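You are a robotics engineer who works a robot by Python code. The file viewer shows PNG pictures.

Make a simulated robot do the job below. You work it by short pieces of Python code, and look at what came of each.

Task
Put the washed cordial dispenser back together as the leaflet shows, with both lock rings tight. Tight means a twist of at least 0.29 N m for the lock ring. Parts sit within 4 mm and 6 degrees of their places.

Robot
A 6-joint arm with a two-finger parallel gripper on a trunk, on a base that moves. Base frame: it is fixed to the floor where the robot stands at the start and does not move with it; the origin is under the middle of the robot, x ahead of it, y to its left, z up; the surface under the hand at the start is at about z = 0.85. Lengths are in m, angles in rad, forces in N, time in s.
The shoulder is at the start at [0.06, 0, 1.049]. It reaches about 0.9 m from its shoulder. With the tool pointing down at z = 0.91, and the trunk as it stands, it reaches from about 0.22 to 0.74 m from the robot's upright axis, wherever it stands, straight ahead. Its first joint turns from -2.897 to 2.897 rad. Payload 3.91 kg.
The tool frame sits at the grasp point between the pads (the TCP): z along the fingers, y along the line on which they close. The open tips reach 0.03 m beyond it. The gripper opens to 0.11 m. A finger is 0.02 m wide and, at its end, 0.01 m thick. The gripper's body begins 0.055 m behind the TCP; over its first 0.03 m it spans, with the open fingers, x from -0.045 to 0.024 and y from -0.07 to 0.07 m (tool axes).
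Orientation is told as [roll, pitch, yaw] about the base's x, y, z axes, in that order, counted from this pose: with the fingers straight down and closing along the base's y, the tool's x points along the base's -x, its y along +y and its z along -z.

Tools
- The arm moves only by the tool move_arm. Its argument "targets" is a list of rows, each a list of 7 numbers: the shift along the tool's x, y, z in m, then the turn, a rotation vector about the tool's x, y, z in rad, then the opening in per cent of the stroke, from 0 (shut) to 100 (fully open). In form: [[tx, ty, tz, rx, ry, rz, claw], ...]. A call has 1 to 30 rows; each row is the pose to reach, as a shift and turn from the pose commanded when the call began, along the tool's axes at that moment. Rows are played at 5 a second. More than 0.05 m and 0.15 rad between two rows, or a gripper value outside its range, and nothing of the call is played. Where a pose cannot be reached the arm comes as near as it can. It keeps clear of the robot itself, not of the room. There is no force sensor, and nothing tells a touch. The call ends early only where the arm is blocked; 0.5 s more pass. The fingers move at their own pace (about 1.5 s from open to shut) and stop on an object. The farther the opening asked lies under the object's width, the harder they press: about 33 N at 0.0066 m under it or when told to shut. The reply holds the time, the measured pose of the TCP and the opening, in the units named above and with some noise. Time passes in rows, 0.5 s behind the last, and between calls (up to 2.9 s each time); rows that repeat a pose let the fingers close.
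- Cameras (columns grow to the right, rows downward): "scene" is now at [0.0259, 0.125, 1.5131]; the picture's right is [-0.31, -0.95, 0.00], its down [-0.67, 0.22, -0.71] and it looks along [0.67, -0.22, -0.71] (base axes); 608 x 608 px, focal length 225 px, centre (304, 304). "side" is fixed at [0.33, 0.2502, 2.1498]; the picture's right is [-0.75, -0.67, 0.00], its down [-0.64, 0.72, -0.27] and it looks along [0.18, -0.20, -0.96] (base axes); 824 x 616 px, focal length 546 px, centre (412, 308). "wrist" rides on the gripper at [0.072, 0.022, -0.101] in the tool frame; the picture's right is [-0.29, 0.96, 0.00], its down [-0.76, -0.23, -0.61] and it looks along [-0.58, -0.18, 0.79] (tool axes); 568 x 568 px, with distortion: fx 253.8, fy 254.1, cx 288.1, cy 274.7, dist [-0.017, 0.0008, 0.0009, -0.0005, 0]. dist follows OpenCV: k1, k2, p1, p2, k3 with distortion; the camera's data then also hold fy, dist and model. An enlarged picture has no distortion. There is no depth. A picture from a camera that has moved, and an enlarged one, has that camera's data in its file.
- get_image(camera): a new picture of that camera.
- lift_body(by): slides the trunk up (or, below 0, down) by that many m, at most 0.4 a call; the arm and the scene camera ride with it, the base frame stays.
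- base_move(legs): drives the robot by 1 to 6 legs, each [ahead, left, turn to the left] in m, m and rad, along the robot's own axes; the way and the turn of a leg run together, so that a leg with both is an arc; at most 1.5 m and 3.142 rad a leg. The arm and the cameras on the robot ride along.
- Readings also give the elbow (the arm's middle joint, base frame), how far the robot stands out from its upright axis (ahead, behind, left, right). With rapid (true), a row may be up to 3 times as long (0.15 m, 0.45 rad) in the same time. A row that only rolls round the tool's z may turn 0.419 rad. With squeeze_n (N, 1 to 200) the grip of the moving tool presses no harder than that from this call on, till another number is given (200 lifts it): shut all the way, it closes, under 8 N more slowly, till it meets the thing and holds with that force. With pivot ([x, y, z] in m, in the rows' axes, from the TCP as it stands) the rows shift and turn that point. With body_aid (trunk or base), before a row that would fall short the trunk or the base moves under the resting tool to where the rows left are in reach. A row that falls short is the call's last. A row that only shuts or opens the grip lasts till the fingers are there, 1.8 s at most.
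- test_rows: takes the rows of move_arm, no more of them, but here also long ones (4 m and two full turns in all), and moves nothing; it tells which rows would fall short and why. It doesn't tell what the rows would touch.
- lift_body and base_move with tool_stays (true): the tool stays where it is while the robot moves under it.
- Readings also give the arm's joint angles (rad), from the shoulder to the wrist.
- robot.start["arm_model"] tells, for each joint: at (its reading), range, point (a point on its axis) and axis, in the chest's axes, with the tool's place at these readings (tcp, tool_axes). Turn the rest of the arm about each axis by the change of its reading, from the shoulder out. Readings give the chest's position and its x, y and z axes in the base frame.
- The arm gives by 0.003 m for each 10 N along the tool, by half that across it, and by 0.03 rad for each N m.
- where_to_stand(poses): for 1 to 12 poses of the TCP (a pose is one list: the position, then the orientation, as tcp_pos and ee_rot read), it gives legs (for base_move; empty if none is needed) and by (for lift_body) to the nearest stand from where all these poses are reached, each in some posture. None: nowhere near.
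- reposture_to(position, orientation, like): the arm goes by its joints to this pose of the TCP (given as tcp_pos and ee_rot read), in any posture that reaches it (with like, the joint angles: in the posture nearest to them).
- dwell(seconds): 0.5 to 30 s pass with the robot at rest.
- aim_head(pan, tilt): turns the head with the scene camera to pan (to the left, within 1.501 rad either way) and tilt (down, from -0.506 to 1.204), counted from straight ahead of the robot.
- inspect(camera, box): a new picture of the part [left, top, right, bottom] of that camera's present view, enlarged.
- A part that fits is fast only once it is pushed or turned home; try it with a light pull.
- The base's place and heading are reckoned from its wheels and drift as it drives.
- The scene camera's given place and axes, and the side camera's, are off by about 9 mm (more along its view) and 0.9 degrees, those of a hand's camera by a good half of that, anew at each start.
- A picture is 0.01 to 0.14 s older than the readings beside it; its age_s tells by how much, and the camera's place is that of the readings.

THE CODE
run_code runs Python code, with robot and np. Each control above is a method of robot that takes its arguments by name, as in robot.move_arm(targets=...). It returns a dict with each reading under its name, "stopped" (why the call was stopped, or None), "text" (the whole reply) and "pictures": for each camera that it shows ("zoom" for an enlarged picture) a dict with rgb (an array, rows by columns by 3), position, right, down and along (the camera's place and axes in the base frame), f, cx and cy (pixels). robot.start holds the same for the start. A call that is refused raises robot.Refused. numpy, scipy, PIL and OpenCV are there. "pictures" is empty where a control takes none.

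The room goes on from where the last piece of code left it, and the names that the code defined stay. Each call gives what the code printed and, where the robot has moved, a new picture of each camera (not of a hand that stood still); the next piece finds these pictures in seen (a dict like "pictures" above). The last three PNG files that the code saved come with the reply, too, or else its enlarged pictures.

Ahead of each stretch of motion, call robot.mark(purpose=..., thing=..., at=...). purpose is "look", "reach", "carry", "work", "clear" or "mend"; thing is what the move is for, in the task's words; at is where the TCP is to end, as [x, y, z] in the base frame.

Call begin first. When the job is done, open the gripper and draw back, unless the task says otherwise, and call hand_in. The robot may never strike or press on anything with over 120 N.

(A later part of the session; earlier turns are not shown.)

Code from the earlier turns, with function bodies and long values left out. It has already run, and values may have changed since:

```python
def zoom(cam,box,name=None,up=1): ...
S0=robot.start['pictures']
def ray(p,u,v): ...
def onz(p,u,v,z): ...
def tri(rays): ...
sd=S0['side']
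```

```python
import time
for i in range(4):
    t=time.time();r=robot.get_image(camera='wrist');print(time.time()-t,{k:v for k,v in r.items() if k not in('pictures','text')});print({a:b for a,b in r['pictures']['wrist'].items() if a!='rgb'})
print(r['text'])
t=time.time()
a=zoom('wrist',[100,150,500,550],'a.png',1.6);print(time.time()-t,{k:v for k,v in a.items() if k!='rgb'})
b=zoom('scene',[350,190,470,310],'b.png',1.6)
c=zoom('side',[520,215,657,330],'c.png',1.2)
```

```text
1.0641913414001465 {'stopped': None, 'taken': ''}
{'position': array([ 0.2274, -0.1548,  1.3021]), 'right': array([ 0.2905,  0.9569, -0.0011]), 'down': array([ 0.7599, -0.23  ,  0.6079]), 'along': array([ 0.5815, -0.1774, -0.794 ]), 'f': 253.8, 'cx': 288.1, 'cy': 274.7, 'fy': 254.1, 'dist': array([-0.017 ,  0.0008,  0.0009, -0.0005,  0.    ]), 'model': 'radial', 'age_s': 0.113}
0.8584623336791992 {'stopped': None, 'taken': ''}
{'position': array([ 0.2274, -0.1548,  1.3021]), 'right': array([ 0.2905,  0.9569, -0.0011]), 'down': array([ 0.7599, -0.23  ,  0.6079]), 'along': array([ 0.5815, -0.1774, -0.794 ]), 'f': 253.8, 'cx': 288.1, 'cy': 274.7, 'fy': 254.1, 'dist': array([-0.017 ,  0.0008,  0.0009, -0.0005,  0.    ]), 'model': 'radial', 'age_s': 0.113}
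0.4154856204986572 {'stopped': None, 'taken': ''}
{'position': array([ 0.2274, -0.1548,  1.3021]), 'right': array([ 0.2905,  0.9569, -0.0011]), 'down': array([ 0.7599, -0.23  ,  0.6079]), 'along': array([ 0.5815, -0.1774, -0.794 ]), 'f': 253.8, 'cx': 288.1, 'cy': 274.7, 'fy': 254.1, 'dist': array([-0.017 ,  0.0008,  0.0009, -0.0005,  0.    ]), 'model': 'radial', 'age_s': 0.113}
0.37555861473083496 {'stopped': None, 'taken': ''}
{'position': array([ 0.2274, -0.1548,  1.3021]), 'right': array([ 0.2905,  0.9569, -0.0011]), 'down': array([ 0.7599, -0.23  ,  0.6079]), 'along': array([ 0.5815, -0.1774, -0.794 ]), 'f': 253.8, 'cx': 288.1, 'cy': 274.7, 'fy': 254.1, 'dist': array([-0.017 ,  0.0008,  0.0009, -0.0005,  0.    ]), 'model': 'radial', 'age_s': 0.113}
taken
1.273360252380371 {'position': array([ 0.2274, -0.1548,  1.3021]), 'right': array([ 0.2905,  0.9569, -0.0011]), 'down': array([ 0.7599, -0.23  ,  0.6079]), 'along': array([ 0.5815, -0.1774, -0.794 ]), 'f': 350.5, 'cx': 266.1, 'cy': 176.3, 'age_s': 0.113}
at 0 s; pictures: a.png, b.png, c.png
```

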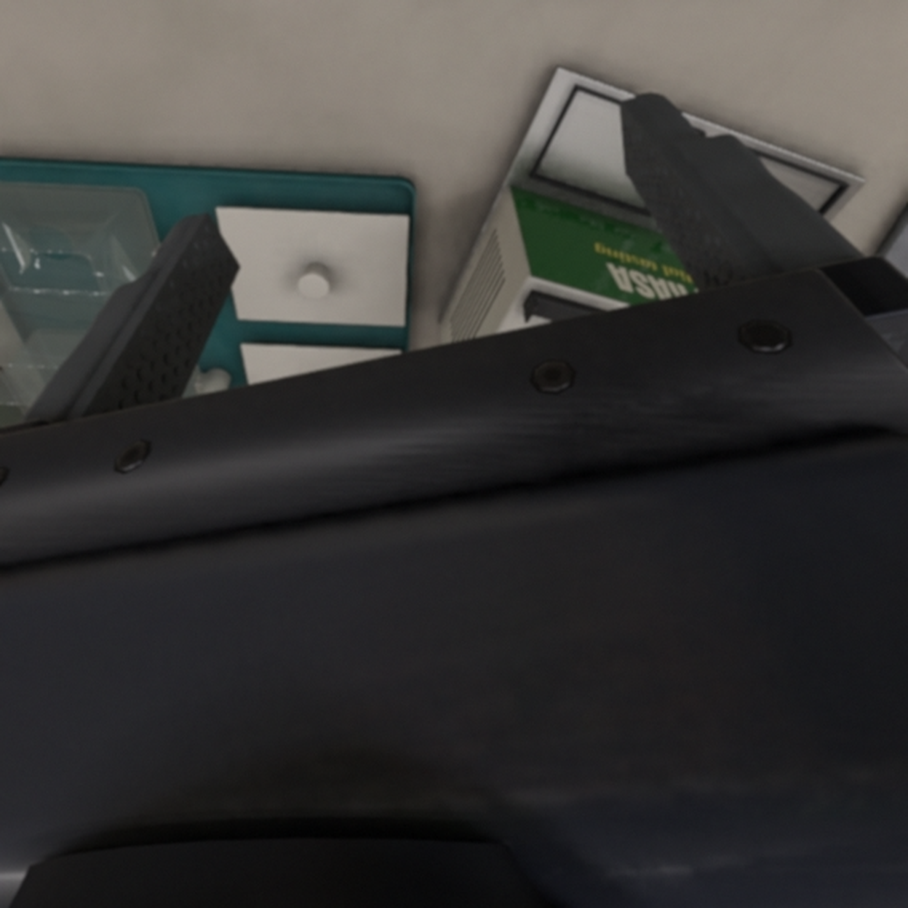

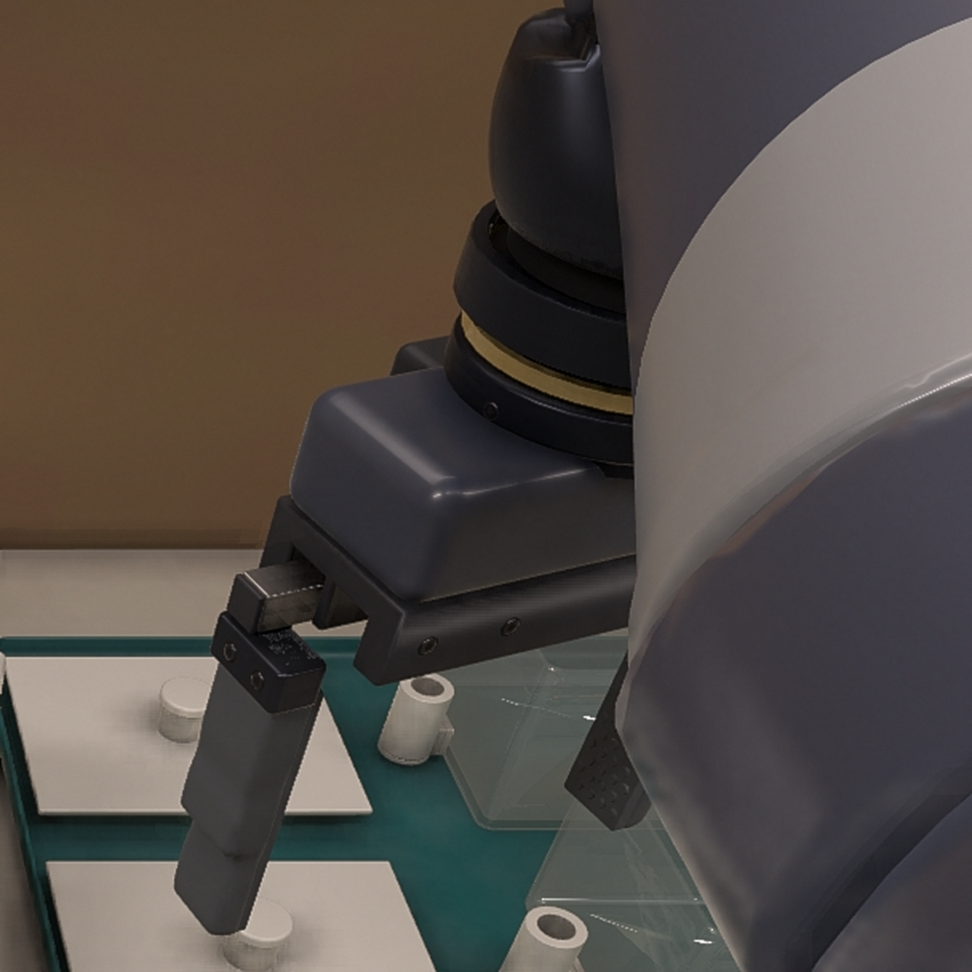

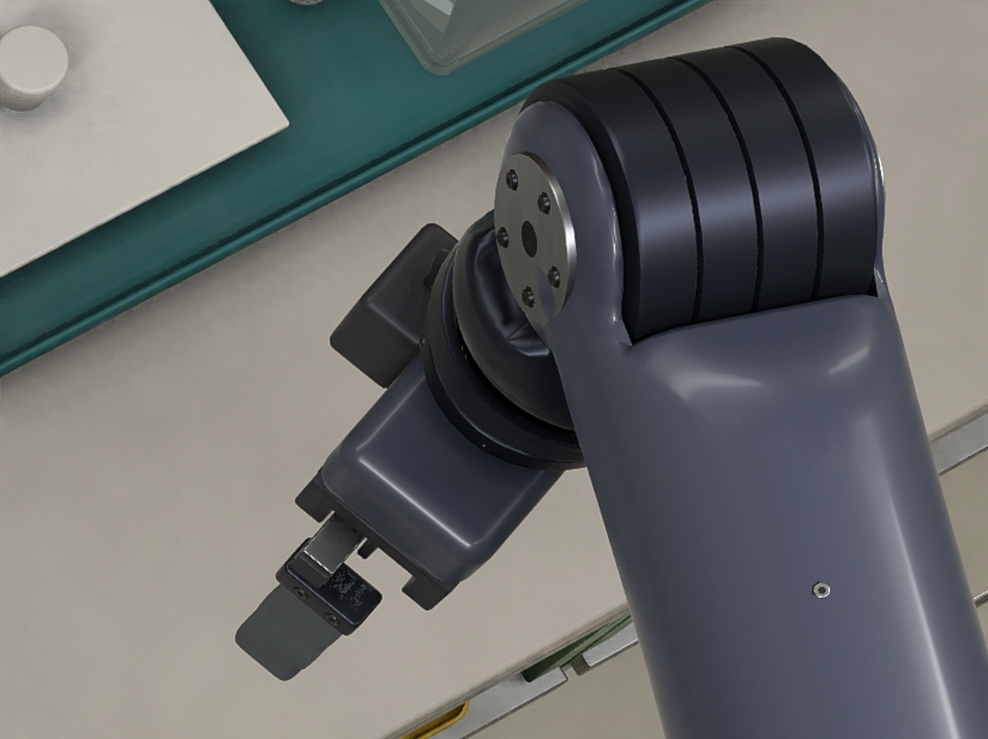

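```python
LIB=r'''
import numpy as np, cv2, pickle, os, glob
from PIL import Image
from scipy.spatial.transform import Rotation as Rot
from scipy.optimize import least_squares
from scipy.ndimage import map_coordinates, gaussian_filter
BASEF={'side':(545.6,412.,308.,824,616),'scene':(224.9,304.,304.,608,608),'wrist':(253.8,288.1,274.7,568,568)}
def T_(R=None,p=None):
    T=np.eye(4)
    if R is not None:T[:3,:3]=R
    if p is not None:T[:3,3]=p
    return T
def exp6(e): return T_(Rot.from_rotvec(e[3:6]).as_matrix(),e[:3])
def Rz(a): return Rot.from_euler('z',a).as_matrix()
def ap(T,P): return np.asarray(P,float)@T[:3,:3].T+T[:3,3]
inv=np.linalg.inv
R0=np.diag([-1.,1,-1])
def tcpT(r): return T_(Rot.from_euler('xyz',r['ee_rot']).as_matrix()@R0,r['tcp_pos'])
def camT(p):
    U,_,V=np.linalg.svd(np.c_[p['right'],p['down'],p['along']]); return T_(U@V,p['position'])
def grab(cam,box,k=6):
    f0,cx0,cy0,W,H=BASEF[cam]
    l,t,r,b=[float(x) for x in box]
    l=max(l,0);t=max(t,0);r=min(r,W);b=min(b,H)
    tw,th=int(W/k),int(H/k)
    m=5 if cam=='wrist' else 2
    nx=max(1,int(np.ceil((r-l-m)/(tw-m))));ny=max(1,int(np.ceil((b-t-m)/(th-m))))
    xs=np.linspace(l,r-tw,nx) if nx>1 else [min(max((l+r-tw)/2,0),W-tw)]
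    ys=np.linspace(t,b-th,ny) if ny>1 else [min(max((t+b-th)/2,0),H-th)]
    xs=[int(round(x)) for x in xs];ys=[int(round(y)) for y in ys]
    l,t,r,b=xs[0],ys[0],xs[-1]+tw,ys[-1]+th
    f=f0*k;cx=(cx0-l)*k;cy=(cy0-t)*k
    w,h=int((r-l)*k),int((b-t)*k)
    out=np.zeros((h,w,3),np.float32);wt=np.zeros((h,w),np.float32)
    for y in ys:
        for x in xs:
            p=robot.inspect(camera=cam,box=[x,y,x+tw,y+th])['pictures']['zoom']
            s=f/p['f']
            A=np.array([[s,0,cx-s*p['cx']+0.5*s-0.5],[0,s,cy-s*p['cy']+0.5*s-0.5]])
            hh,ww=p['rgb'].shape[:2]
            yy,xx=np.mgrid[:hh,:ww]
            w0=np.clip(np.minimum(np.minimum(xx,ww-1-xx),np.minimum(yy,hh-1-yy))/8.,0.01,1).astype(np.float32)
            w1=cv2.warpAffine(w0,A,(w,h),flags=cv2.INTER_NEAREST)
            out+=cv2.warpAffine(p['rgb'],A,(w,h),flags=cv2.INTER_CUBIC,borderMode=cv2.BORDER_REPLICATE)*w1[...,None];wt+=w1
    for z in glob.glob('*_zoom.png'):
        try: os.remove(z)
        except Exception: pass
    rgb=np.clip(out/np.maximum(wt,1e-6)[...,None],0,255).astype(np.uint8)
    return dict(cam=cam,rgb=rgb,f=f,cx=cx,cy=cy,Tn=camT(p),stand=ST['stand'],read=ST['read'],d=np.zeros(6))
def Tv(v):
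    if v['cam']=='side': return v['Tn']@exp6(CAL['side'])
    b=CAL['B'][v['stand']]
    return T_(Rz(b[2]),[b[0],b[1],0])@v['Tn']@exp6(CAL[v['cam']])@exp6(v['d'])
def proj(v,P,T=None):
    Q=ap(inv(Tv(v) if T is None else T),P)
    return np.stack([v['cx']+v['f']*Q[...,0]/Q[...,2],v['cy']+v['f']*Q[...,1]/Q[...,2]],-1)
def vray(v,uv):
    T=Tv(v);d=T[:3,:3]@np.array([(uv[0]-v['cx'])/v['f'],(uv[1]-v['cy'])/v['f'],1]);return T[:3,3],d/np.linalg.norm(d)
def vz(v,uv,z):
    o,d=vray(v,uv);return o+d*(z-o[2])/d[2]
def tri(rays):
    A=np.zeros((3,3));b=np.zeros(3)
    for o,d in rays:
        M=np.eye(3)-np.outer(d,d);A+=M;b+=M@o
    x=np.linalg.solve(A,b)
    return x,np.array([np.linalg.norm(np.cross(x-o,d)) for o,d in rays])
def crop(v,box=None,s=1.,curves=(),pts=(),gamma=1.,ticks=True):
    H,W=v['rgb'].shape[:2]
    if box is None: box=[0,0,W,H]
    l,t,r,b=[int(round(x)) for x in box]
    A=np.array([[s,0,-l*s+0.5*s-0.5],[0,s,-t*s+0.5*s-0.5]])
    src=v['rgb'] if s>=0.8 else cv2.GaussianBlur(v['rgb'],(0,0),0.4/s)
    im=cv2.warpAffine(src,A,(int((r-l)*s),int((b-t)*s)),flags=cv2.INTER_CUBIC)
    if gamma!=1: im=(255*(im/255.)**gamma).astype(np.uint8)
    cols=[(0,255,0),(255,0,255),(0,255,255),(255,255,0)]
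    for i,c in enumerate(curves):
        uv=(proj(v,c)-[l,t])*s-0.5
        for q in uv.reshape(-1,2):
            if np.all(np.abs(q)<1e4): cv2.circle(im,(int(q[0]*16),int(q[1]*16)),12,cols[i%4],-1,cv2.LINE_AA,4)
    for q in pts:
        q=(np.array(q)-[l,t])*s-0.5
        cv2.circle(im,(int(q[0]*16),int(q[1]*16)),16,(255,0,0),-1,cv2.LINE_AA,4)
    if ticks:
        st=[x for x in (10,20,50,100,200,500) if x*s>=55][0]
        for x in range(-(-l//st)*st,r,st):
            X=int((x-l)*s);cv2.line(im,(X,0),(X,6),(255,255,0));cv2.putText(im,str(x),(X+2,15),0,.38,(255,255,0),1,cv2.LINE_AA)
        for y in range(-(-t//st)*st,b,st):
            Y=int((y-t)*s);cv2.line(im,(0,Y),(6,Y),(255,255,0));cv2.putText(im,str(y),(7,Y+4),0,.38,(255,255,0),1,cv2.LINE_AA)
    return im
def sheet(ims,name='a.png',cols=None):
    cols=cols or len(ims);h=max(i.shape[0] for i in ims);w=max(i.shape[1] for i in ims)
    o=np.zeros((h*(-(-len(ims)//cols)),w*cols,3),np.uint8)
    for n,i in enumerate(ims): o[(n//cols)*h:(n//cols)*h+i.shape[0],(n%cols)*w:(n%cols)*w+i.shape[1]]=i
    Image.fromarray(o).save(name)
def around(v,P,rad,size=420,**kw):
    c=proj(v,np.array(P,float));d=ap(inv(Tv(v)),P)[2];h=rad*v['f']/d
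    return crop(v,[c[0]-h,c[1]-h,c[0]+h,c[1]+h],s=size/(2*h),**kw)
'''
open('lib.py','w').write(LIB);exec(LIB)
ST=dict(stand=0,read={k:v for k,v in robot.start.items() if k not in('pictures','text')})
CAL=dict(side=np.zeros(6),scene=np.zeros(6),wrist=np.zeros(6),B={0:np.zeros(3)})
V={}
t=time.time()
V['side0']=grab('side',[110,50,720,600])
V['scene0']=grab('scene',[85,200,460,470])
V['wrist0']=grab('wrist',[0,60,568,380],k=4)
print(time.time()-t,[v['rgb'].shape for v in V.values()])
sheet([crop(V['wrist0'],s=.55)],'a.png')
sheet([crop(V['scene0'],s=.55)],'b.png')
sheet([crop(V['side0'],s=.33)],'c.png')
```

```text
112.67283654212952 [(3300, 3660, 3), (1620, 2250, 3), (1280, 2272, 3)]
at 0 s; pictures: a.png, b.png, c.png
```

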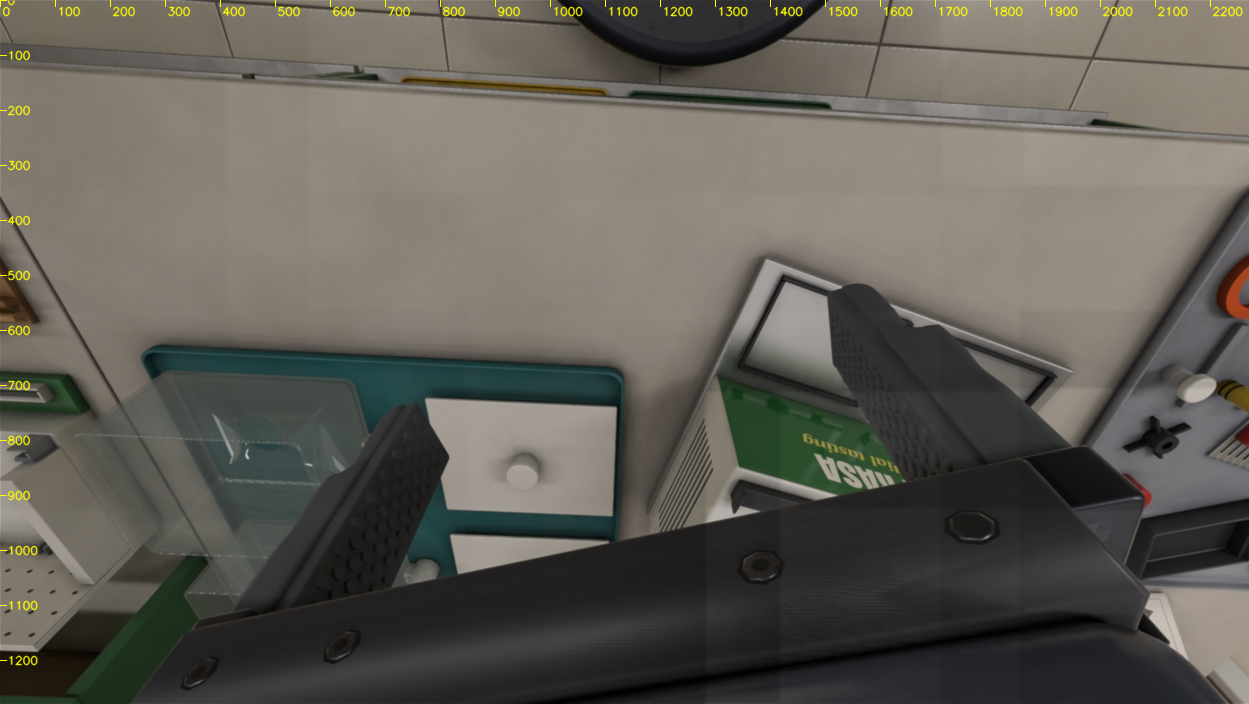

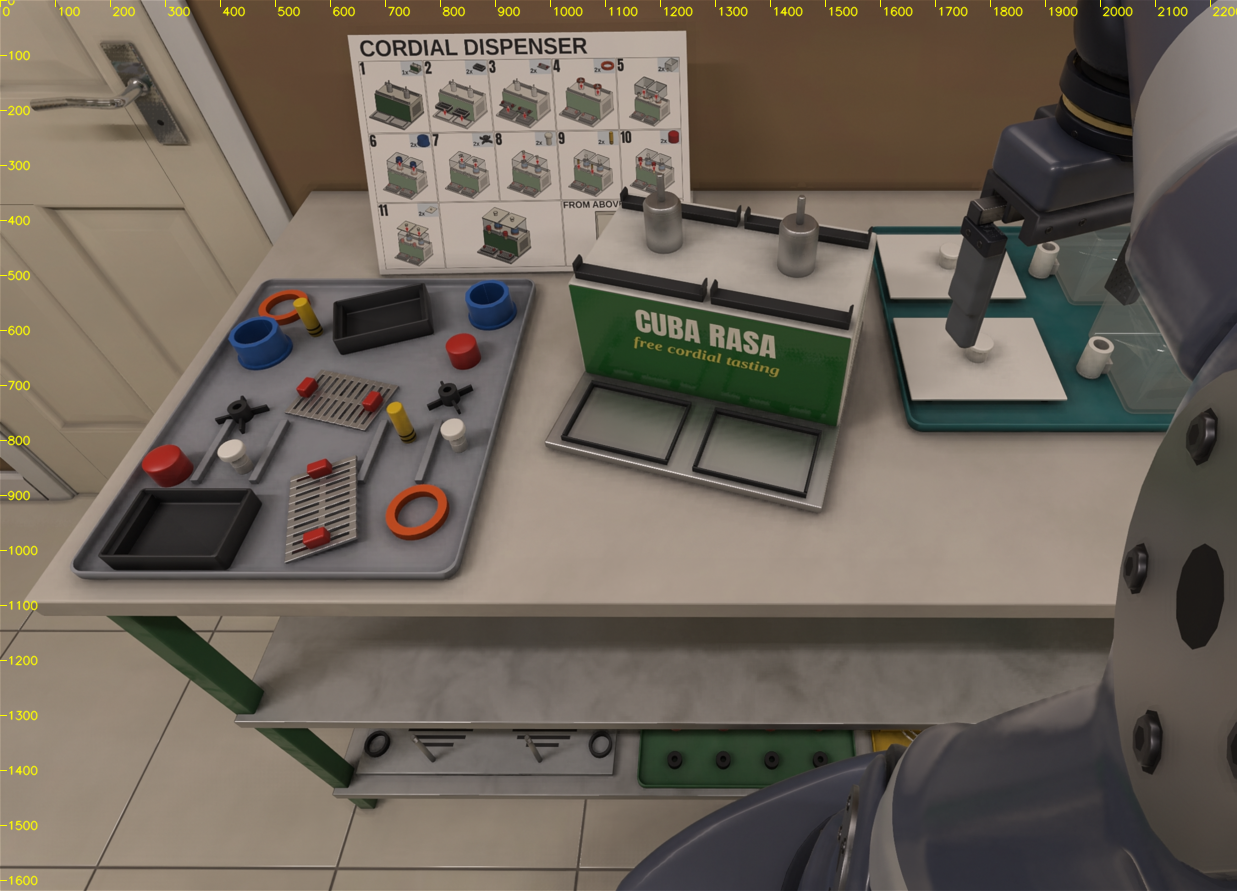

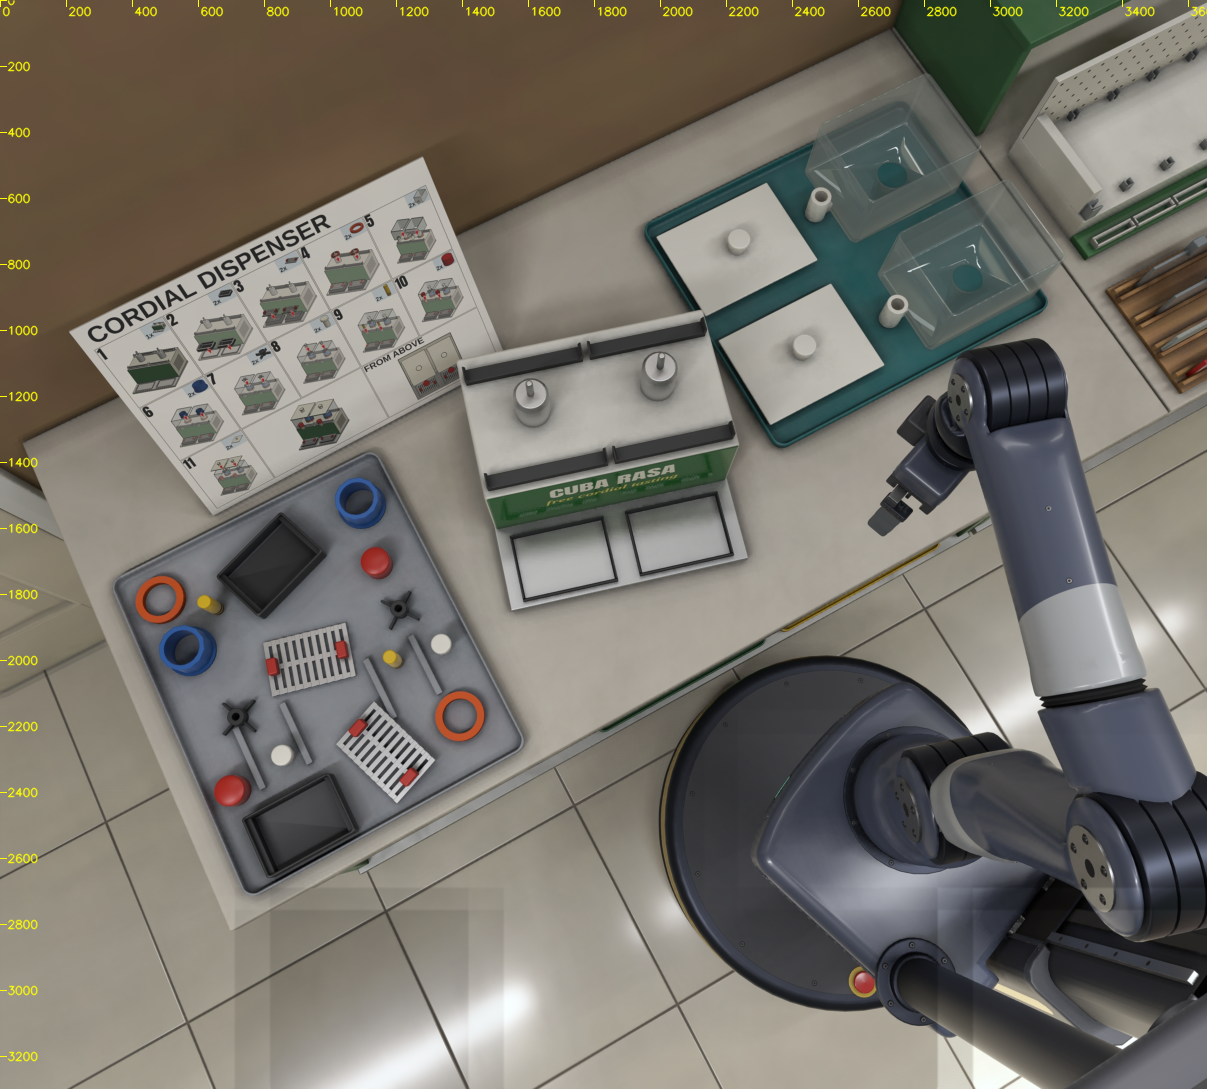

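```python
sc={'scene0':.55,'side0':.33,'wrist0':.55}
raw={
'lfTL':dict(scene0=(348,36),side0=(69,330)),
'lfTR':dict(scene0=(686,31),side0=(423,157)),
'lfBL':dict(scene0=(379,273),side0=(214,514)),
'pinL':dict(scene0=(659,175),side0=(529,384)),
'pinR':dict(scene0=(801,197),side0=(661,355)),
'l2FL':dict(scene0=(911,400),side0=(771,424),wrist0=(617,406)),
'l2FR':dict(scene0=(1067,399),side0=(884,364),wrist0=(426,398)),
'l2BL':dict(scene0=(894,318),side0=(719,343),wrist0=(612,516)),
'l2BR':dict(scene0=(1032,318),side0=(831,284),wrist0=(446,510)),
'l1FR':dict(scene0=(1025,298),side0=(817,259),wrist0=(450,534)),
'plFL':dict(scene0=(545,443),side0=(512,609),wrist0=(1074,371)),
'plFR':dict(scene0=(821,508),side0=(747,558),wrist0=(766,257)),
'imp2':dict(scene0=(447,388),side0=(397,607),wrist0=(1166,446)),
'wh2':dict(scene0=(452,427),side0=(441,644),wrist0=(1197,388)),
'imp1':dict(scene0=(238,406),side0=(235,716)),
'g2a':dict(scene0=(286,562),side0=(397,802)),
'g2b':dict(scene0=(357,539),side0=(434,761)),
'g1a':dict(scene0=(286,413),side0=(273,697)),
'g1b':dict(scene0=(399,386),side0=(346,623)),
'tabBL':dict(scene0=(312,191),side0=(23,441)),
}
OBS={n:{k:np.array(uv,float)/sc[k] for k,uv in d.items()} for n,d in raw.items()}
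def picks(items,name,h=16,s=5,cols=8,gamma=1):
    ims=[]
    for n,k,uv in items:
        c=np.round(uv)
        im=crop(V[k],[c[0]-h,c[1]-h,c[0]+h,c[1]+h],s=s,ticks=False,pts=[uv],gamma=gamma)
        cv2.putText(im,n+' '+k[:2],(2,12),0,.42,(0,255,0),1,cv2.LINE_AA);cv2.rectangle(im,(0,0),(im.shape[1]-1,im.shape[0]-1),(0,0,0))
        ims.append(im)
    sheet(ims,name,cols)
items=[(n,k,uv) for n,d in OBS.items() for k,uv in d.items()]
print(len(items))
picks(items,'a.png')
```

```text
49
at 0 s; pictures: a.png
```

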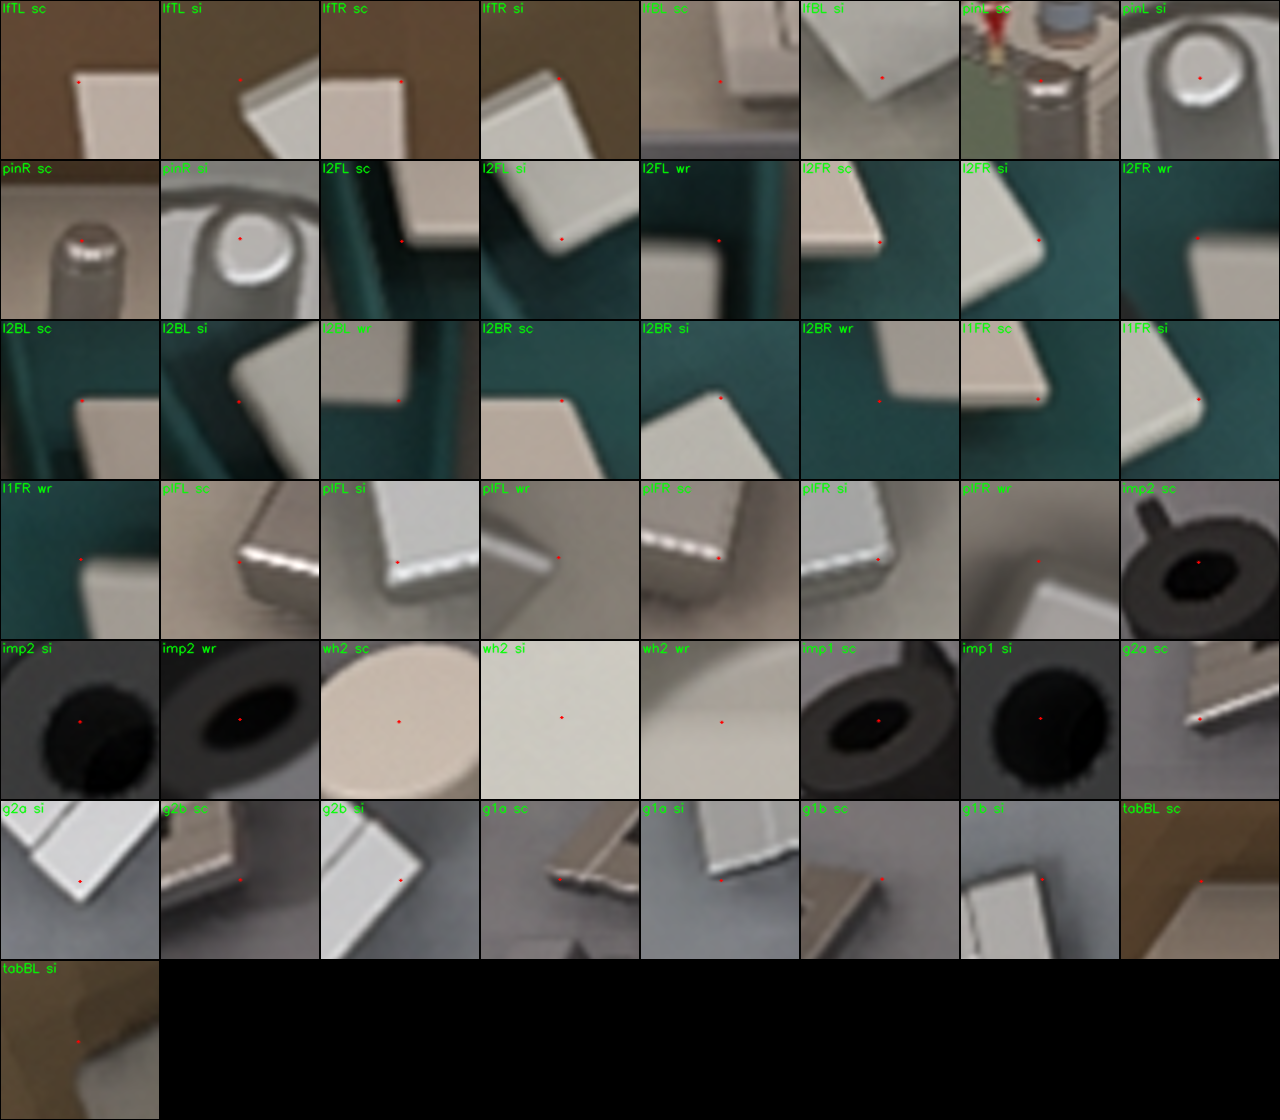

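```python
def fix(items,co,h=16,s=5,cols=8,store=None):
    store=OBS if store is None else store
    for i,(n,k,uv) in enumerate(items):
        if i not in co: continue
        if co[i] is None: store[n].pop(k,None);continue
        x,y=co[i];w=int(2*h*s);c=np.round(uv)
        store.setdefault(n,{})[k]=np.array([c[0]-h+(x-(i%cols)*w+.5)/s,c[1]-h+(y-(i//cols)*w+.5)/s])
L=[(73,73),(243,113),(405,79),(559,80),(729,95),(873,101),(1049,78),(1204,69),(92,240),(254,247),(408,236),(556,246),(722,250),(884,242),(1046,247),(1188,246),(76,399),(234,368),(407,404),(571,399),(720,390),(892,397),(1050,392),(1206,403),(80,569),(238,552),(388,579),(553,567),(725,556),(894,555),(1043,584),(1201,575),(99,741),(251,717),None,None,None,(869,726),(1051,727),(1186,722),(80,903),(236,859),(423,865),(547,870),(709,875),(879,878),(1036,872),(1198,883),(76,1072)]
fix(items,dict(enumerate(L)));OBS.pop('wh2')
def ba0(zs={}):
    names=list(OBS)
    X0=np.array([tri([vray(V[k],uv) for k,uv in OBS[n].items()])[0] for n in names])
    def res(x):
        CAL['side']=x[:6];CAL['scene']=x[6:12];CAL['wrist']=x[12:18];X=x[18:].reshape(-1,3)
        r=[x[:6]/np.r_[.005,.005,.008,[.009]*3],x[6:12]/np.r_[.005,.005,.008,[.009]*3],x[12:18]/np.r_[.003,.003,.005,[.005]*3]]
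        Ts={k:Tv(V[k]) for k in V}
        for n,P in zip(names,X):
            for k,uv in OBS[n].items(): r.append((proj(V[k],P,Ts[k])-uv)/.7)
        D=dict(zip(names,X))
        for g,z in zs.items():
            zz=np.array([D[n][2] for n in g]); r.append((zz-(zz.mean() if z is None else z))/.0003)
        return np.concatenate(r)
    s=least_squares(res,np.r_[CAL['side'],CAL['scene'],CAL['wrist'],X0.ravel()],x_scale=.001,loss='soft_l1',f_scale=2);res(s.x)
    X=dict(zip(names,s.x[18:].reshape(-1,3)))
    for n in names: print(n,X[n],[np.round(proj(V[k],X[n])-uv,1) for k,uv in OBS[n].items()])
    print(CAL);return X
X=ba0({('l2FL','l2FR','l2BL','l2BR','l1FR'):None,('plFL','plFR'):None,('pinL','pinR'):None,('imp1','imp2'):None,('g1a','g1b','g2a','g2b'):None})
for uv in [(97,867),(337,867),(579,867),(210,631)]:
    P=vz(V['scene0'],np.array(uv)/.55,0);print(P,proj(V['side0'],P)*.33,proj(V['wrist0'],P)*.55)
```

```text
lfTL [1.0531 0.259  1.118 ] [array([ 0.6, -0.3]), array([-0.2,  0.3])]
lfTR [ 0.9245 -0.1372  1.1172] [array([-0.4,  0.1]), array([ 0.2, -0.1])]
lfBL [0.9119 0.3052 0.8598] [array([ 0.4, -0.2]), array([-0.1,  0.2])]
pinL [ 0.6668 -0.0277  1.0872] [array([-0.2,  0.2]), array([ 0.1, -0.1])]
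pinR [ 0.5829 -0.1459  1.0872] [array([-0.4,  0. ]), array([ 0.3, -0.1])]
l2FL [ 0.4709 -0.2445  0.8738] [array([ 0.4, -0.3]), array([-0.2,  1.1]), array([-0.4,  0.7])]
l2FR [ 0.4143 -0.4051  0.8738] [array([ 0.3, -0.2]), array([0.2, 0.1]), array([0.3, 0.2])]
l2BL [ 0.5937 -0.2884  0.874 ] [array([-0.1,  0.2]), array([-0.4, -0.2]), array([-0.4, -0.7])]
l2BR [ 0.5368 -0.4486  0.8739] [array([-0.2,  0.1]), array([-0.1, -0.4]), array([-0. , -0.6])]
l1FR [ 0.5716 -0.4641  0.8737] [array([0.2, 0.1]), array([0.2, 0.4]), array([0.2, 1.1])]
plFL [0.5541 0.1452 0.8654] [array([ 0.3, -0.1]), array([-0.2, -0. ]), array([ 0.1, -0.2])]
plFR [ 0.3827 -0.0962  0.8654] [array([-0.3,  0.3]), array([ 0.2, -0.9]), array([ 0.3, -0.3])]
imp2 [0.6548 0.2349 0.8755] [array([-0.2,  0.1]), array([0.1, 0. ]), array([-0.1,  0.2])]
imp1 [0.7061 0.453  0.8755] [array([ 0.2, -0.1]), array([-0.1,  0.2])]
g2a [0.4985 0.3985 0.8617] [array([-0.3, -0.6]), array([0.3, 0.2])]
g2b [0.5001 0.3339 0.8622] [array([1.7, 5.4]), array([-1.4, -0.2])]
g1a [0.695  0.4101 0.8617] [array([-0.6, -0.2]), array([ 0.3, -0.2])]
g1b [0.6934 0.2896 0.8617] [array([-0.7, -0.5]), array([ 0.4, -0.1])]
tabBL [1.1647 0.4018 0.8547] [array([-0.1,  0.1]), array([ 0. , -0.1])]
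{'side': array([ 0.0059, -0.0007, -0.0073, -0.0032,  0.0012, -0.0015]), 'scene': array([-0.0032,  0.0076,  0.0215,  0.0005,  0.0118,  0.0182]), 'wrist': array([ 0.0004,  0.0022, -0.0021, -0.0021,  0.0003, -0.0056]), 'B': {0: array([0., 0., 0.])}}
[0.6307 1.0326 0.    ] [ 185.5753 1021.9706] [1297.4304   73.8026]
[0.4972 0.6532 0.    ] [383.6985 909.8043] [1090.0446   61.0625]
[0.3628 0.2715 0.    ] [573.0926 802.5799] [877.1927  47.9867]
[1.0131 0.9067 0.    ] [ 99.1423 823.6373] [1167.7335  285.3924]
at 0 s; pictures: none, as the robot has not moved
```

```python
items=[]
for n,P,ks in [('f1',[.6307,1.0326,0],['scene0','side0']),('f2',[.4972,.6532,0],['scene0','side0','wrist0']),('f3',[.3628,.2715,0],['scene0','wrist0']),('f4',[1.0131,.9067,0],['scene0','side0']),('f5',[.117,.788,0],['side0']),('f6',[.25,1.167,0],['side0'])]:
    for k in ks: items.append((n,k,proj(V[k],np.array(P))))
picks(items,'a.png',h=40,s=2.5,cols=6)
Tt=tcpT(ST['read'])
def tipbox(op=.11):
    cs=[]
    for sg in (1,-1):
        pts=[]
        for a in np.linspace(0,1,9):
            for x in(-.01,.01): pts+= [[x,sg*(op/2+.01*a),.03],[x,sg*op/2,.03-.04*a]]
            for y in(0,.01): pts.append([-.01+.02*a,sg*(op/2+y),.03])
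        cs.append(np.array(pts))
    return cs
cs=[ap(Tt,c) for c in tipbox()]
sheet([crop(V['wrist0'],[450,650,950,1150],s=1.2,curves=cs,gamma=.6),crop(V['wrist0'],[1400,450,1900,950],s=1.2,curves=cs,gamma=.6)],'b.png')
sheet([crop(V['scene0'],[1680,300,2100,680],s=1.8,curves=cs,gamma=.6),crop(V['side0'],[2600,1350,2900,1650],s=2,curves=cs,gamma=.6)],'c.png')
```

```text
at 0 s; pictures: a.png, b.png, c.png
```

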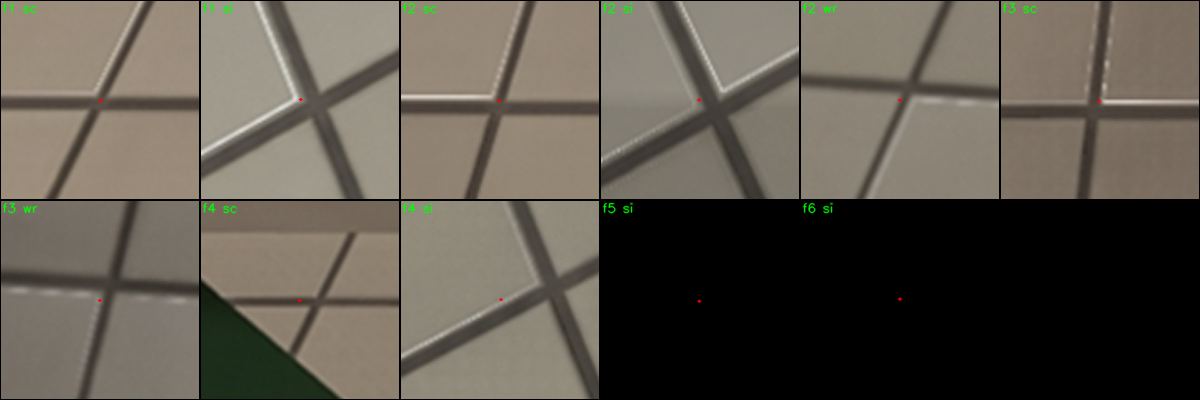

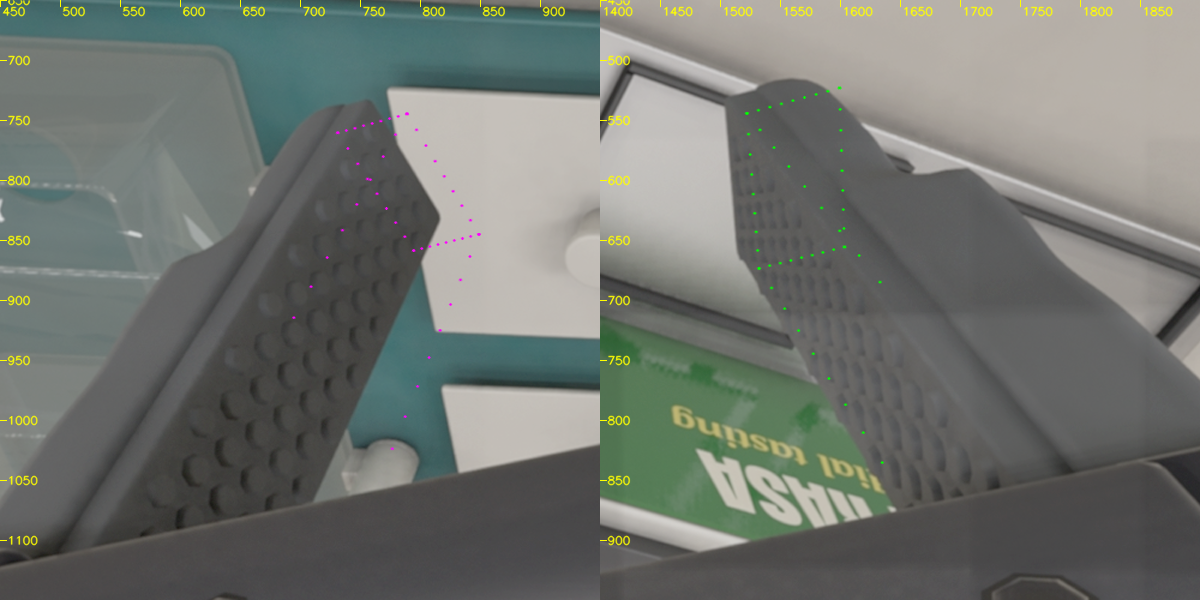

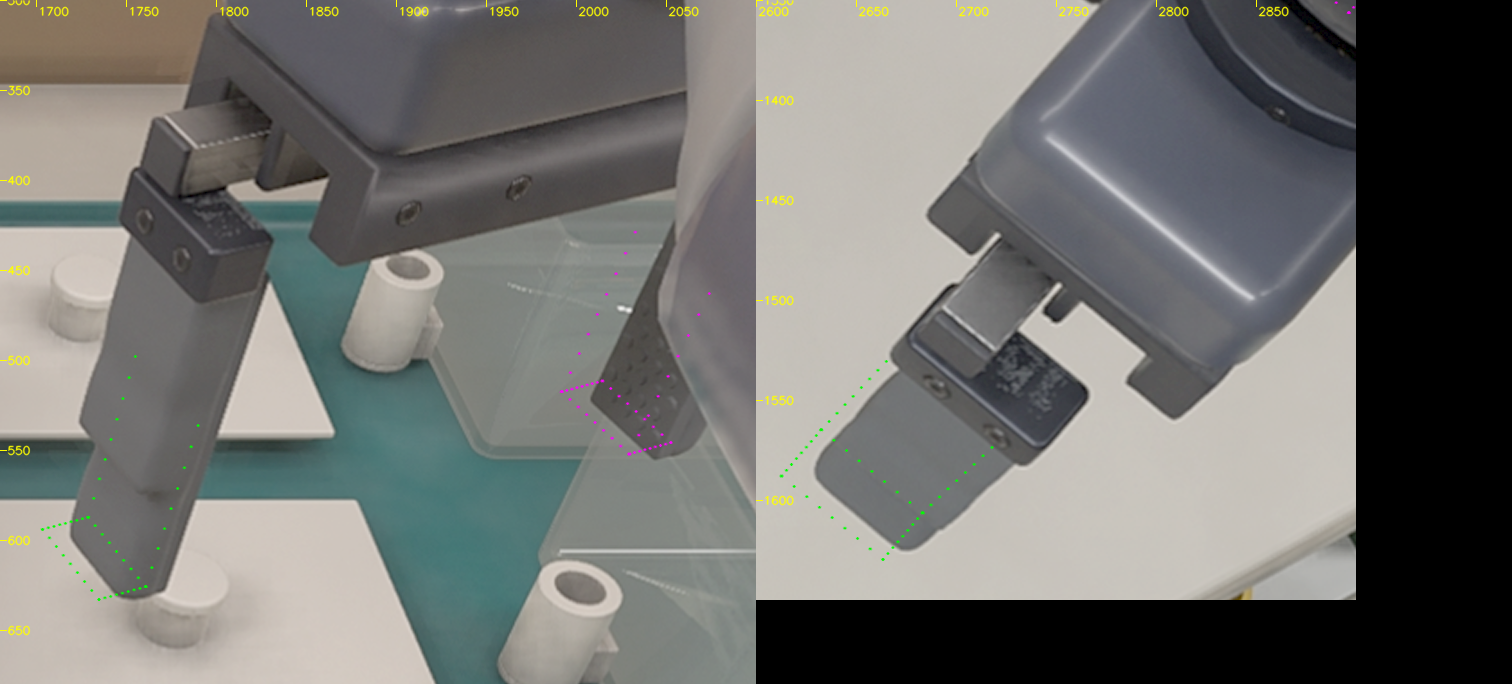

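```python
fix(items,{0:(99,103),1:(316,107),2:(497,108),3:(714,114),4:(910,89),5:(1095,110),6:(112,285),7:(319,301),8:(553,288)},h=40,s=2.5,cols=6)
OBS['g2b'].pop('scene0');OBS.pop('g2b')
LIB2=r'''
class TD(dict):
    log=None
    def __getitem__(s,k):
        if s.log is not None: s.log.add(k)
        return dict.__getitem__(s,k)
def Bm(k):
    b=PR['B%d'%k];c,s=np.cos(b[2]),np.sin(b[2]);return np.array([[c,-s,0,b[0]],[s,c,0,b[1]],[0,0,1,0],[0,0,0,1.]])
def exp6(e):
    T=np.eye(4);T[:3,:3]=cv2.Rodrigues(np.array(e[3:6],float))[0];T[:3,3]=e[:3];return T
def Ttool(rid):
    r=RD[rid];return Bm(r['stand'])@r['T']@exp6(PR['t%d'%rid])
def Tv(v):
    if v['cam']=='side': return v['Tn']@exp6(PR['side'])
    r=RD[v['rid']]
    if v['cam']=='scene': return Bm(r['stand'])@v['Tn']@exp6(PR['scene'])@exp6(PR['s%d'%v['rid']])
    return Ttool(v['rid'])@XN@exp6(PR['wrist'])
def setp(k,val,sig=None):
    PR[k]=np.array(val,float).ravel().copy()
    if sig is not None: PRI[k]=(PR[k].copy(),np.ones(len(PR[k]))*sig)
def newread(r):
    rid=len(RD);d={k:v for k,v in r.items() if k not in('pictures','text')}
    d['T']=tcpT(r);d['stand']=ST['stand'];RD.append(d);ST['rid']=rid;ST['read']=d
    setp('t%d'%rid,np.zeros(6),np.r_[[.0005]*3,[.002]*3]);setp('s%d'%rid,np.zeros(6),np.r_[[.0005]*3,[.001]*3])
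    return rid
def solve(blocks,free=None,it=8,rob=2.,verbose=False,cov=False):
    use=[]
    for b in blocks:
        PR.log=set();b();use.append(PR.log);PR.log=None
    names=sorted(set().union(*use))
    if free is not None: names=[n for n in names if (free(n) if callable(free) else n in free)]
    off={};n=0
    for k in names: off[k]=n;n+=len(PR[k])
    for _ in range(it):
        H=np.eye(n)*1e-2;g=np.zeros(n);cost=0;m=0
        for b,u in zip(blocks,use):
            u=[k for k in u if k in off]
            if not u: continue
            r=np.ravel(b())
            if len(r)==0: continue
            idx=[];J=[]
            for k in u:
                p=PR[k]
                for i in range(len(p)):
                    o=p[i];p[i]=o+1e-6;J.append((np.ravel(b())-r)/1e-6);p[i]=o;idx.append(off[k]+i)
            J=np.array(J);w=1/(1+(r/(rob*getattr(b,'sc',1.)))**2) if not getattr(b,'hard',0) else np.ones(len(r))
            H[np.ix_(idx,idx)]+=(J*w)@J.T;g[idx]+=(J*w)@r;cost+=np.sum(w*r*r);m+=len(r)
        for k in names:
            if k in PRI:
                mu,sg=PRI[k];i=np.arange(off[k],off[k]+len(mu));H[i,i]+=1/sg**2;g[i]+=(PR[k]-mu)/sg**2
        dx=-np.linalg.solve(H,g)
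        for k in names: PR[k][:]+=dx[off[k]:off[k]+len(PR[k])]
        if verbose: print(cost,m,np.abs(dx).max())
        if np.abs(dx).max()<2e-6: break
    if cov:
        s=np.sqrt(np.diag(inv(H)));return {k:s[off[k]:off[k]+len(PR[k])] for k in names}
def ptblock(fn,vk,uv,sig=.7):
    uv=np.array(uv,float)
    def b(): return (proj(V[vk],fn())-uv)/sig
    b.tag=('pt',vk);return b
def hard(fn):
    fn.hard=1;return fn
def mark(purpose,thing,at): robot.mark(purpose=purpose,thing=thing,at=[float(x) for x in ap(inv(Bm(ST['stand'])),at)])
'''
exec(LIB2);open('lib2.py','w').write(LIB2)
_src=LIB[LIB.index('def grab'):LIB.index('def Tv')].replace("stand=ST['stand'],read=ST['read'],d=np.zeros(6)","rid=ST['rid']")
exec(_src);open('lib2.py','a').write(_src)
PR=TD();PRI={};RD=[]
setp('side',np.zeros(6),np.r_[.005,.005,.012,[.009]*3]);setp('scene',np.zeros(6),np.r_[.005,.005,.012,[.009]*3]);setp('wrist',np.zeros(6),np.r_[.003,.003,.006,[.005]*3])
setp('B0',np.zeros(3),1e-6)
newread(robot.start)
for v in V.values(): v['rid']=0
XN=inv(RD[0]['T'])@V['wrist0']['Tn'];print(XN)
BL={}
for n,d in OBS.items():
    setp('p_'+n,tri([vray(V[k],uv) for k,uv in d.items()])[0])
    BL['p_'+n]=[ptblock(lambda n=n:PR['p_'+n],k,uv,1. if n[0]=='f' else .7) for k,uv in d.items()]
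def level(ns,z=None,sig=.0003):
    def b():
        zz=np.array([PR['p_'+n][2] for n in ns]);return (zz-(zz.mean() if z is None else z))/sig
    return hard(b)
BL['lev']=[level(g) for g in [('l2FL','l2FR','l2BL','l2BR','l1FR'),('plFL','plFR'),('pinL','pinR'),('imp1','imp2'),('g1a','g1b','g2a'),('lfTL','lfTR')]]+[level(('f1','f2','f3','f4'),0,.001)]
setp('rs',[.024,.046,.026,-.06],.01);setp('ms',[.006,.013,-.049],.01);setp('tip',[.01,0,.03],[.0005,.0005,.001])
def railscrew(rid,i):
    x,y1,y2,z=PR['rs'];return ap(Ttool(rid),[x,[y1,y2,-y2,-y1][i],z])
def mountscrew(rid,sx,sy,op):
    x,y,z=PR['ms'];return ap(Ttool(rid),[sx*x,sy*(op/2+y),z])
def tipc(rid,sx,sy,op):
    x,y,z=PR['tip'];return ap(Ttool(rid),[sx*x,sy*(op/2+y),z])
items=[('rs%d'%i,'wrist0',np.array(uv)/.55) for i,uv in enumerate([(972,526),(761,566),(341,646),(199,674)])]
picks(items,'a.png',h=60,s=2,cols=4,gamma=.6)
items2=[('rs0','scene0',np.array([1907,418.])),('rs1','scene0',np.array([1968,404.])),('m-','scene0',np.array([1760,422.])),('m+','scene0',np.array([1780,444.])),('m-','side0',np.array([2690,1544.])),('m+','side0',np.array([2720,1569.])),('t--','scene0',np.array([2008,521.])),('t+-','scene0',np.array([2043,555.])),('t+-','wrist0',np.array([762,735.])),('t--','wrist0',np.array([817,831.])),('t++','wrist0',np.array([1504,531.])),('t-+','wrist0',np.array([1513,660.]))]
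picks(items2,'b.png',h=20,s=5,cols=6,gamma=.6)
```

```text
[[-0.2905 -0.7612 -0.5799  0.0719]
 [ 0.9569 -0.2306 -0.1766  0.0217]
 [ 0.0007 -0.6062  0.7953 -0.1011]
 [ 0.      0.      0.      1.    ]]
at 0 s; pictures: a.png, b.png
```

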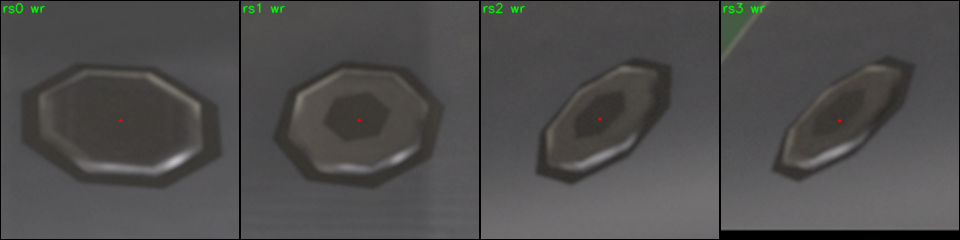

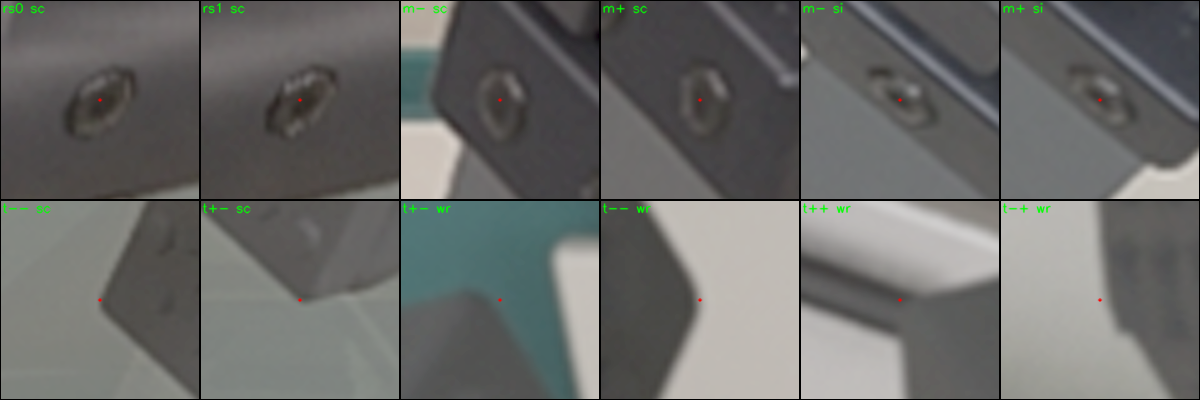

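```python
G={}
fix(items,{0:(120,124),1:(359,123),2:(603,121),3:(843,119)},h=60,s=2,cols=4,store=G)
fix(items2,{0:(100,102),1:(301,102),2:(503,103),3:(703,100),4:(902,98),5:(1102,96),6:(99,305),7:(303,303),8:(487,292),9:(701,303),10:(898,299),11:(1118,331)},h=20,s=5,cols=6,store=G)
BL['grip0']=[]
for n,d in G.items():
    for k,uv in d.items():
        if n[0]=='r': fn=lambda i=int(n[2]):railscrew(0,i);sg=3 if k=='wrist0' else .7
        elif n[0]=='m': fn=lambda s=(1 if n[1]=='+' else -1):mountscrew(0,s,1,.11);sg=.7
        else: fn=lambda a=(1 if n[1]=='+' else -1),b=(1 if n[2]=='+' else -1):tipc(0,a,b,.11);sg=3 if k=='wrist0' else 1
        BL['grip0'].append(ptblock(fn,k,uv,sg))
def allb(): return [b for l in BL.values() for b in l]
sd_=solve(allb(),it=15,verbose=False,cov=True)
for k in ['side','scene','wrist','rs','ms','tip','t0','s0']: print(k,PR[k],sd_[k])
for n in OBS: print(n,PR['p_'+n],[np.round(b(),1) for b in BL['p_'+n]])
print([np.round(b(),1) for b in BL['grip0']])
sheet([crop(V['scene0'],[0,1000,1000,1550],s=1.1,gamma=.7)],'a.png')
sheet([crop(V['side0'],[600,2300,1500,2900],s=1.1,gamma=.7)],'b.png')
```

```text
side [ 0.0028  0.0021 -0.0099 -0.0025 -0.0004 -0.0082] [0.0021 0.0021 0.0032 0.0022 0.0018 0.0027]
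scene [-0.0055  0.0065  0.0217 -0.0013  0.008   0.0126] [0.0015 0.0014 0.0019 0.0025 0.0025 0.0023]
wrist [ 0.0039  0.0038 -0.0002 -0.0013  0.0026 -0.0115] [0.0003 0.0007 0.0011 0.0026 0.002  0.0018]
rs [ 0.023   0.0456  0.025  -0.0633] [0.0003 0.0004 0.0003 0.0011]
ms [ 0.0055  0.0162 -0.0482] [0.0001 0.0006 0.0011]
tip [0.0097 0.0004 0.0301] [0.0002 0.0003 0.0009]
t0 [-0.     -0.0001 -0.     -0.      0.0004 -0.0003] [0.0005 0.0005 0.0005 0.0017 0.0018 0.0019]
s0 [-0.0001  0.0001  0.     -0.      0.0001  0.0002] [0.0005 0.0005 0.0005 0.001  0.001  0.001 ]
lfTL [1.0569 0.268  1.1147] [array([ 0.7, -0.2]), array([-0.2,  0.3])]
lfTR [ 0.9301 -0.1307  1.1147] [array([-0.2, -0.1]), array([ 0.1, -0. ])]
lfBL [0.9146 0.3133 0.8557] [array([ 0.5, -0.3]), array([-0.1,  0.3])]
pinL [ 0.6701 -0.0224  1.0855] [array([-0.1, -0. ]), array([ 0.1, -0. ])]
pinR [ 0.5868 -0.1415  1.0855] [array([-0.2,  0.1]), array([ 0.1, -0.1])]
l2FL [ 0.4751 -0.2414  0.8712] [array([ 0.5, -0.3]), array([-0.4,  2. ]), array([-0.6,  0.8])]
l2FR [ 0.4195 -0.4032  0.8712] [array([ 0.3, -0.1]), array([0.3, 0. ]), array([0.6, 0.2])]
l2BL [ 0.5987 -0.2847  0.8714] [array([-0.2,  0. ]), array([-0.6, -0.2]), array([-0.7, -0.9])]
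l2BR [ 0.5427 -0.446   0.8714] [array([-0.2, -0. ]), array([-0.1, -0.5]), array([ 0.1, -1.1])]
l1FR [ 0.5778 -0.4614  0.8712] [array([ 0.3, -0.1]), array([0.4, 0.5]), array([0.4, 1.4])]
plFL [0.556  0.1502 0.8626] [array([ 0.6, -0.2]), array([-0.1,  0. ]), array([ 0.4, -0.1])]
plFR [ 0.3857 -0.0932  0.8627] [array([-0.5,  0.6]), array([ 0. , -1.1]), array([ 0.1, -0.4])]
imp2 [0.6566 0.2409 0.8722] [array([-0.1,  0.3]), array([0.1, 0. ]), array([-0. ,  0.4])]
imp1 [0.7065 0.4601 0.8722] [array([ 0.2, -0.1]), array([-0. ,  0.2])]
g2a [0.4987 0.4041 0.8579] [array([0.4, 0.2]), array([-0.3,  0.1])]
g1a [0.6959 0.4171 0.8578] [array([-0.5,  0.3]), array([ 0.1, -0.4])]
g1b [0.6952 0.2961 0.8578] [array([-0.6, -0.1]), array([ 0.3, -0.2])]
tabBL [1.1685 0.4122 0.8496] [array([-0.3,  0.2]), array([ 0.1, -0.2])]
f1 [0.6219 1.037  0.    ] [array([ 0., -0.]), array([-0.,  0.])]
f2 [ 0.4899  0.6576 -0.0001] [array([-0.1, -0.3]), array([ 0. , -0.1]), array([-0. , -0.4])]
f3 [0.3576 0.277  0.0002] [array([-0.5,  0.3]), array([-0.6,  0.3])]
f4 [ 1.0018  0.9044 -0.    ] [array([ 0.1, -0.1]), array([0. , 0.1])]
[array([0.1, 0.1]), array([0.2, 0.4]), array([0. , 0.2]), array([-0.1, -0. ]), array([0.1, 0. ]), array([0.1, 0. ]), array([-0.3,  0.2]), array([ 0.1, -0. ]), array([ 0.2, -0.1]), array([-0.,  0.]), array([-0.7, -0.6]), array([0.5, 0.3]), array([ 0.2, -0.2]), array([-0.3, -0.2]), array([0. , 0.2]), array([-0.7, -2. ])]
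at 0 s; pictures: a.png, b.png
```

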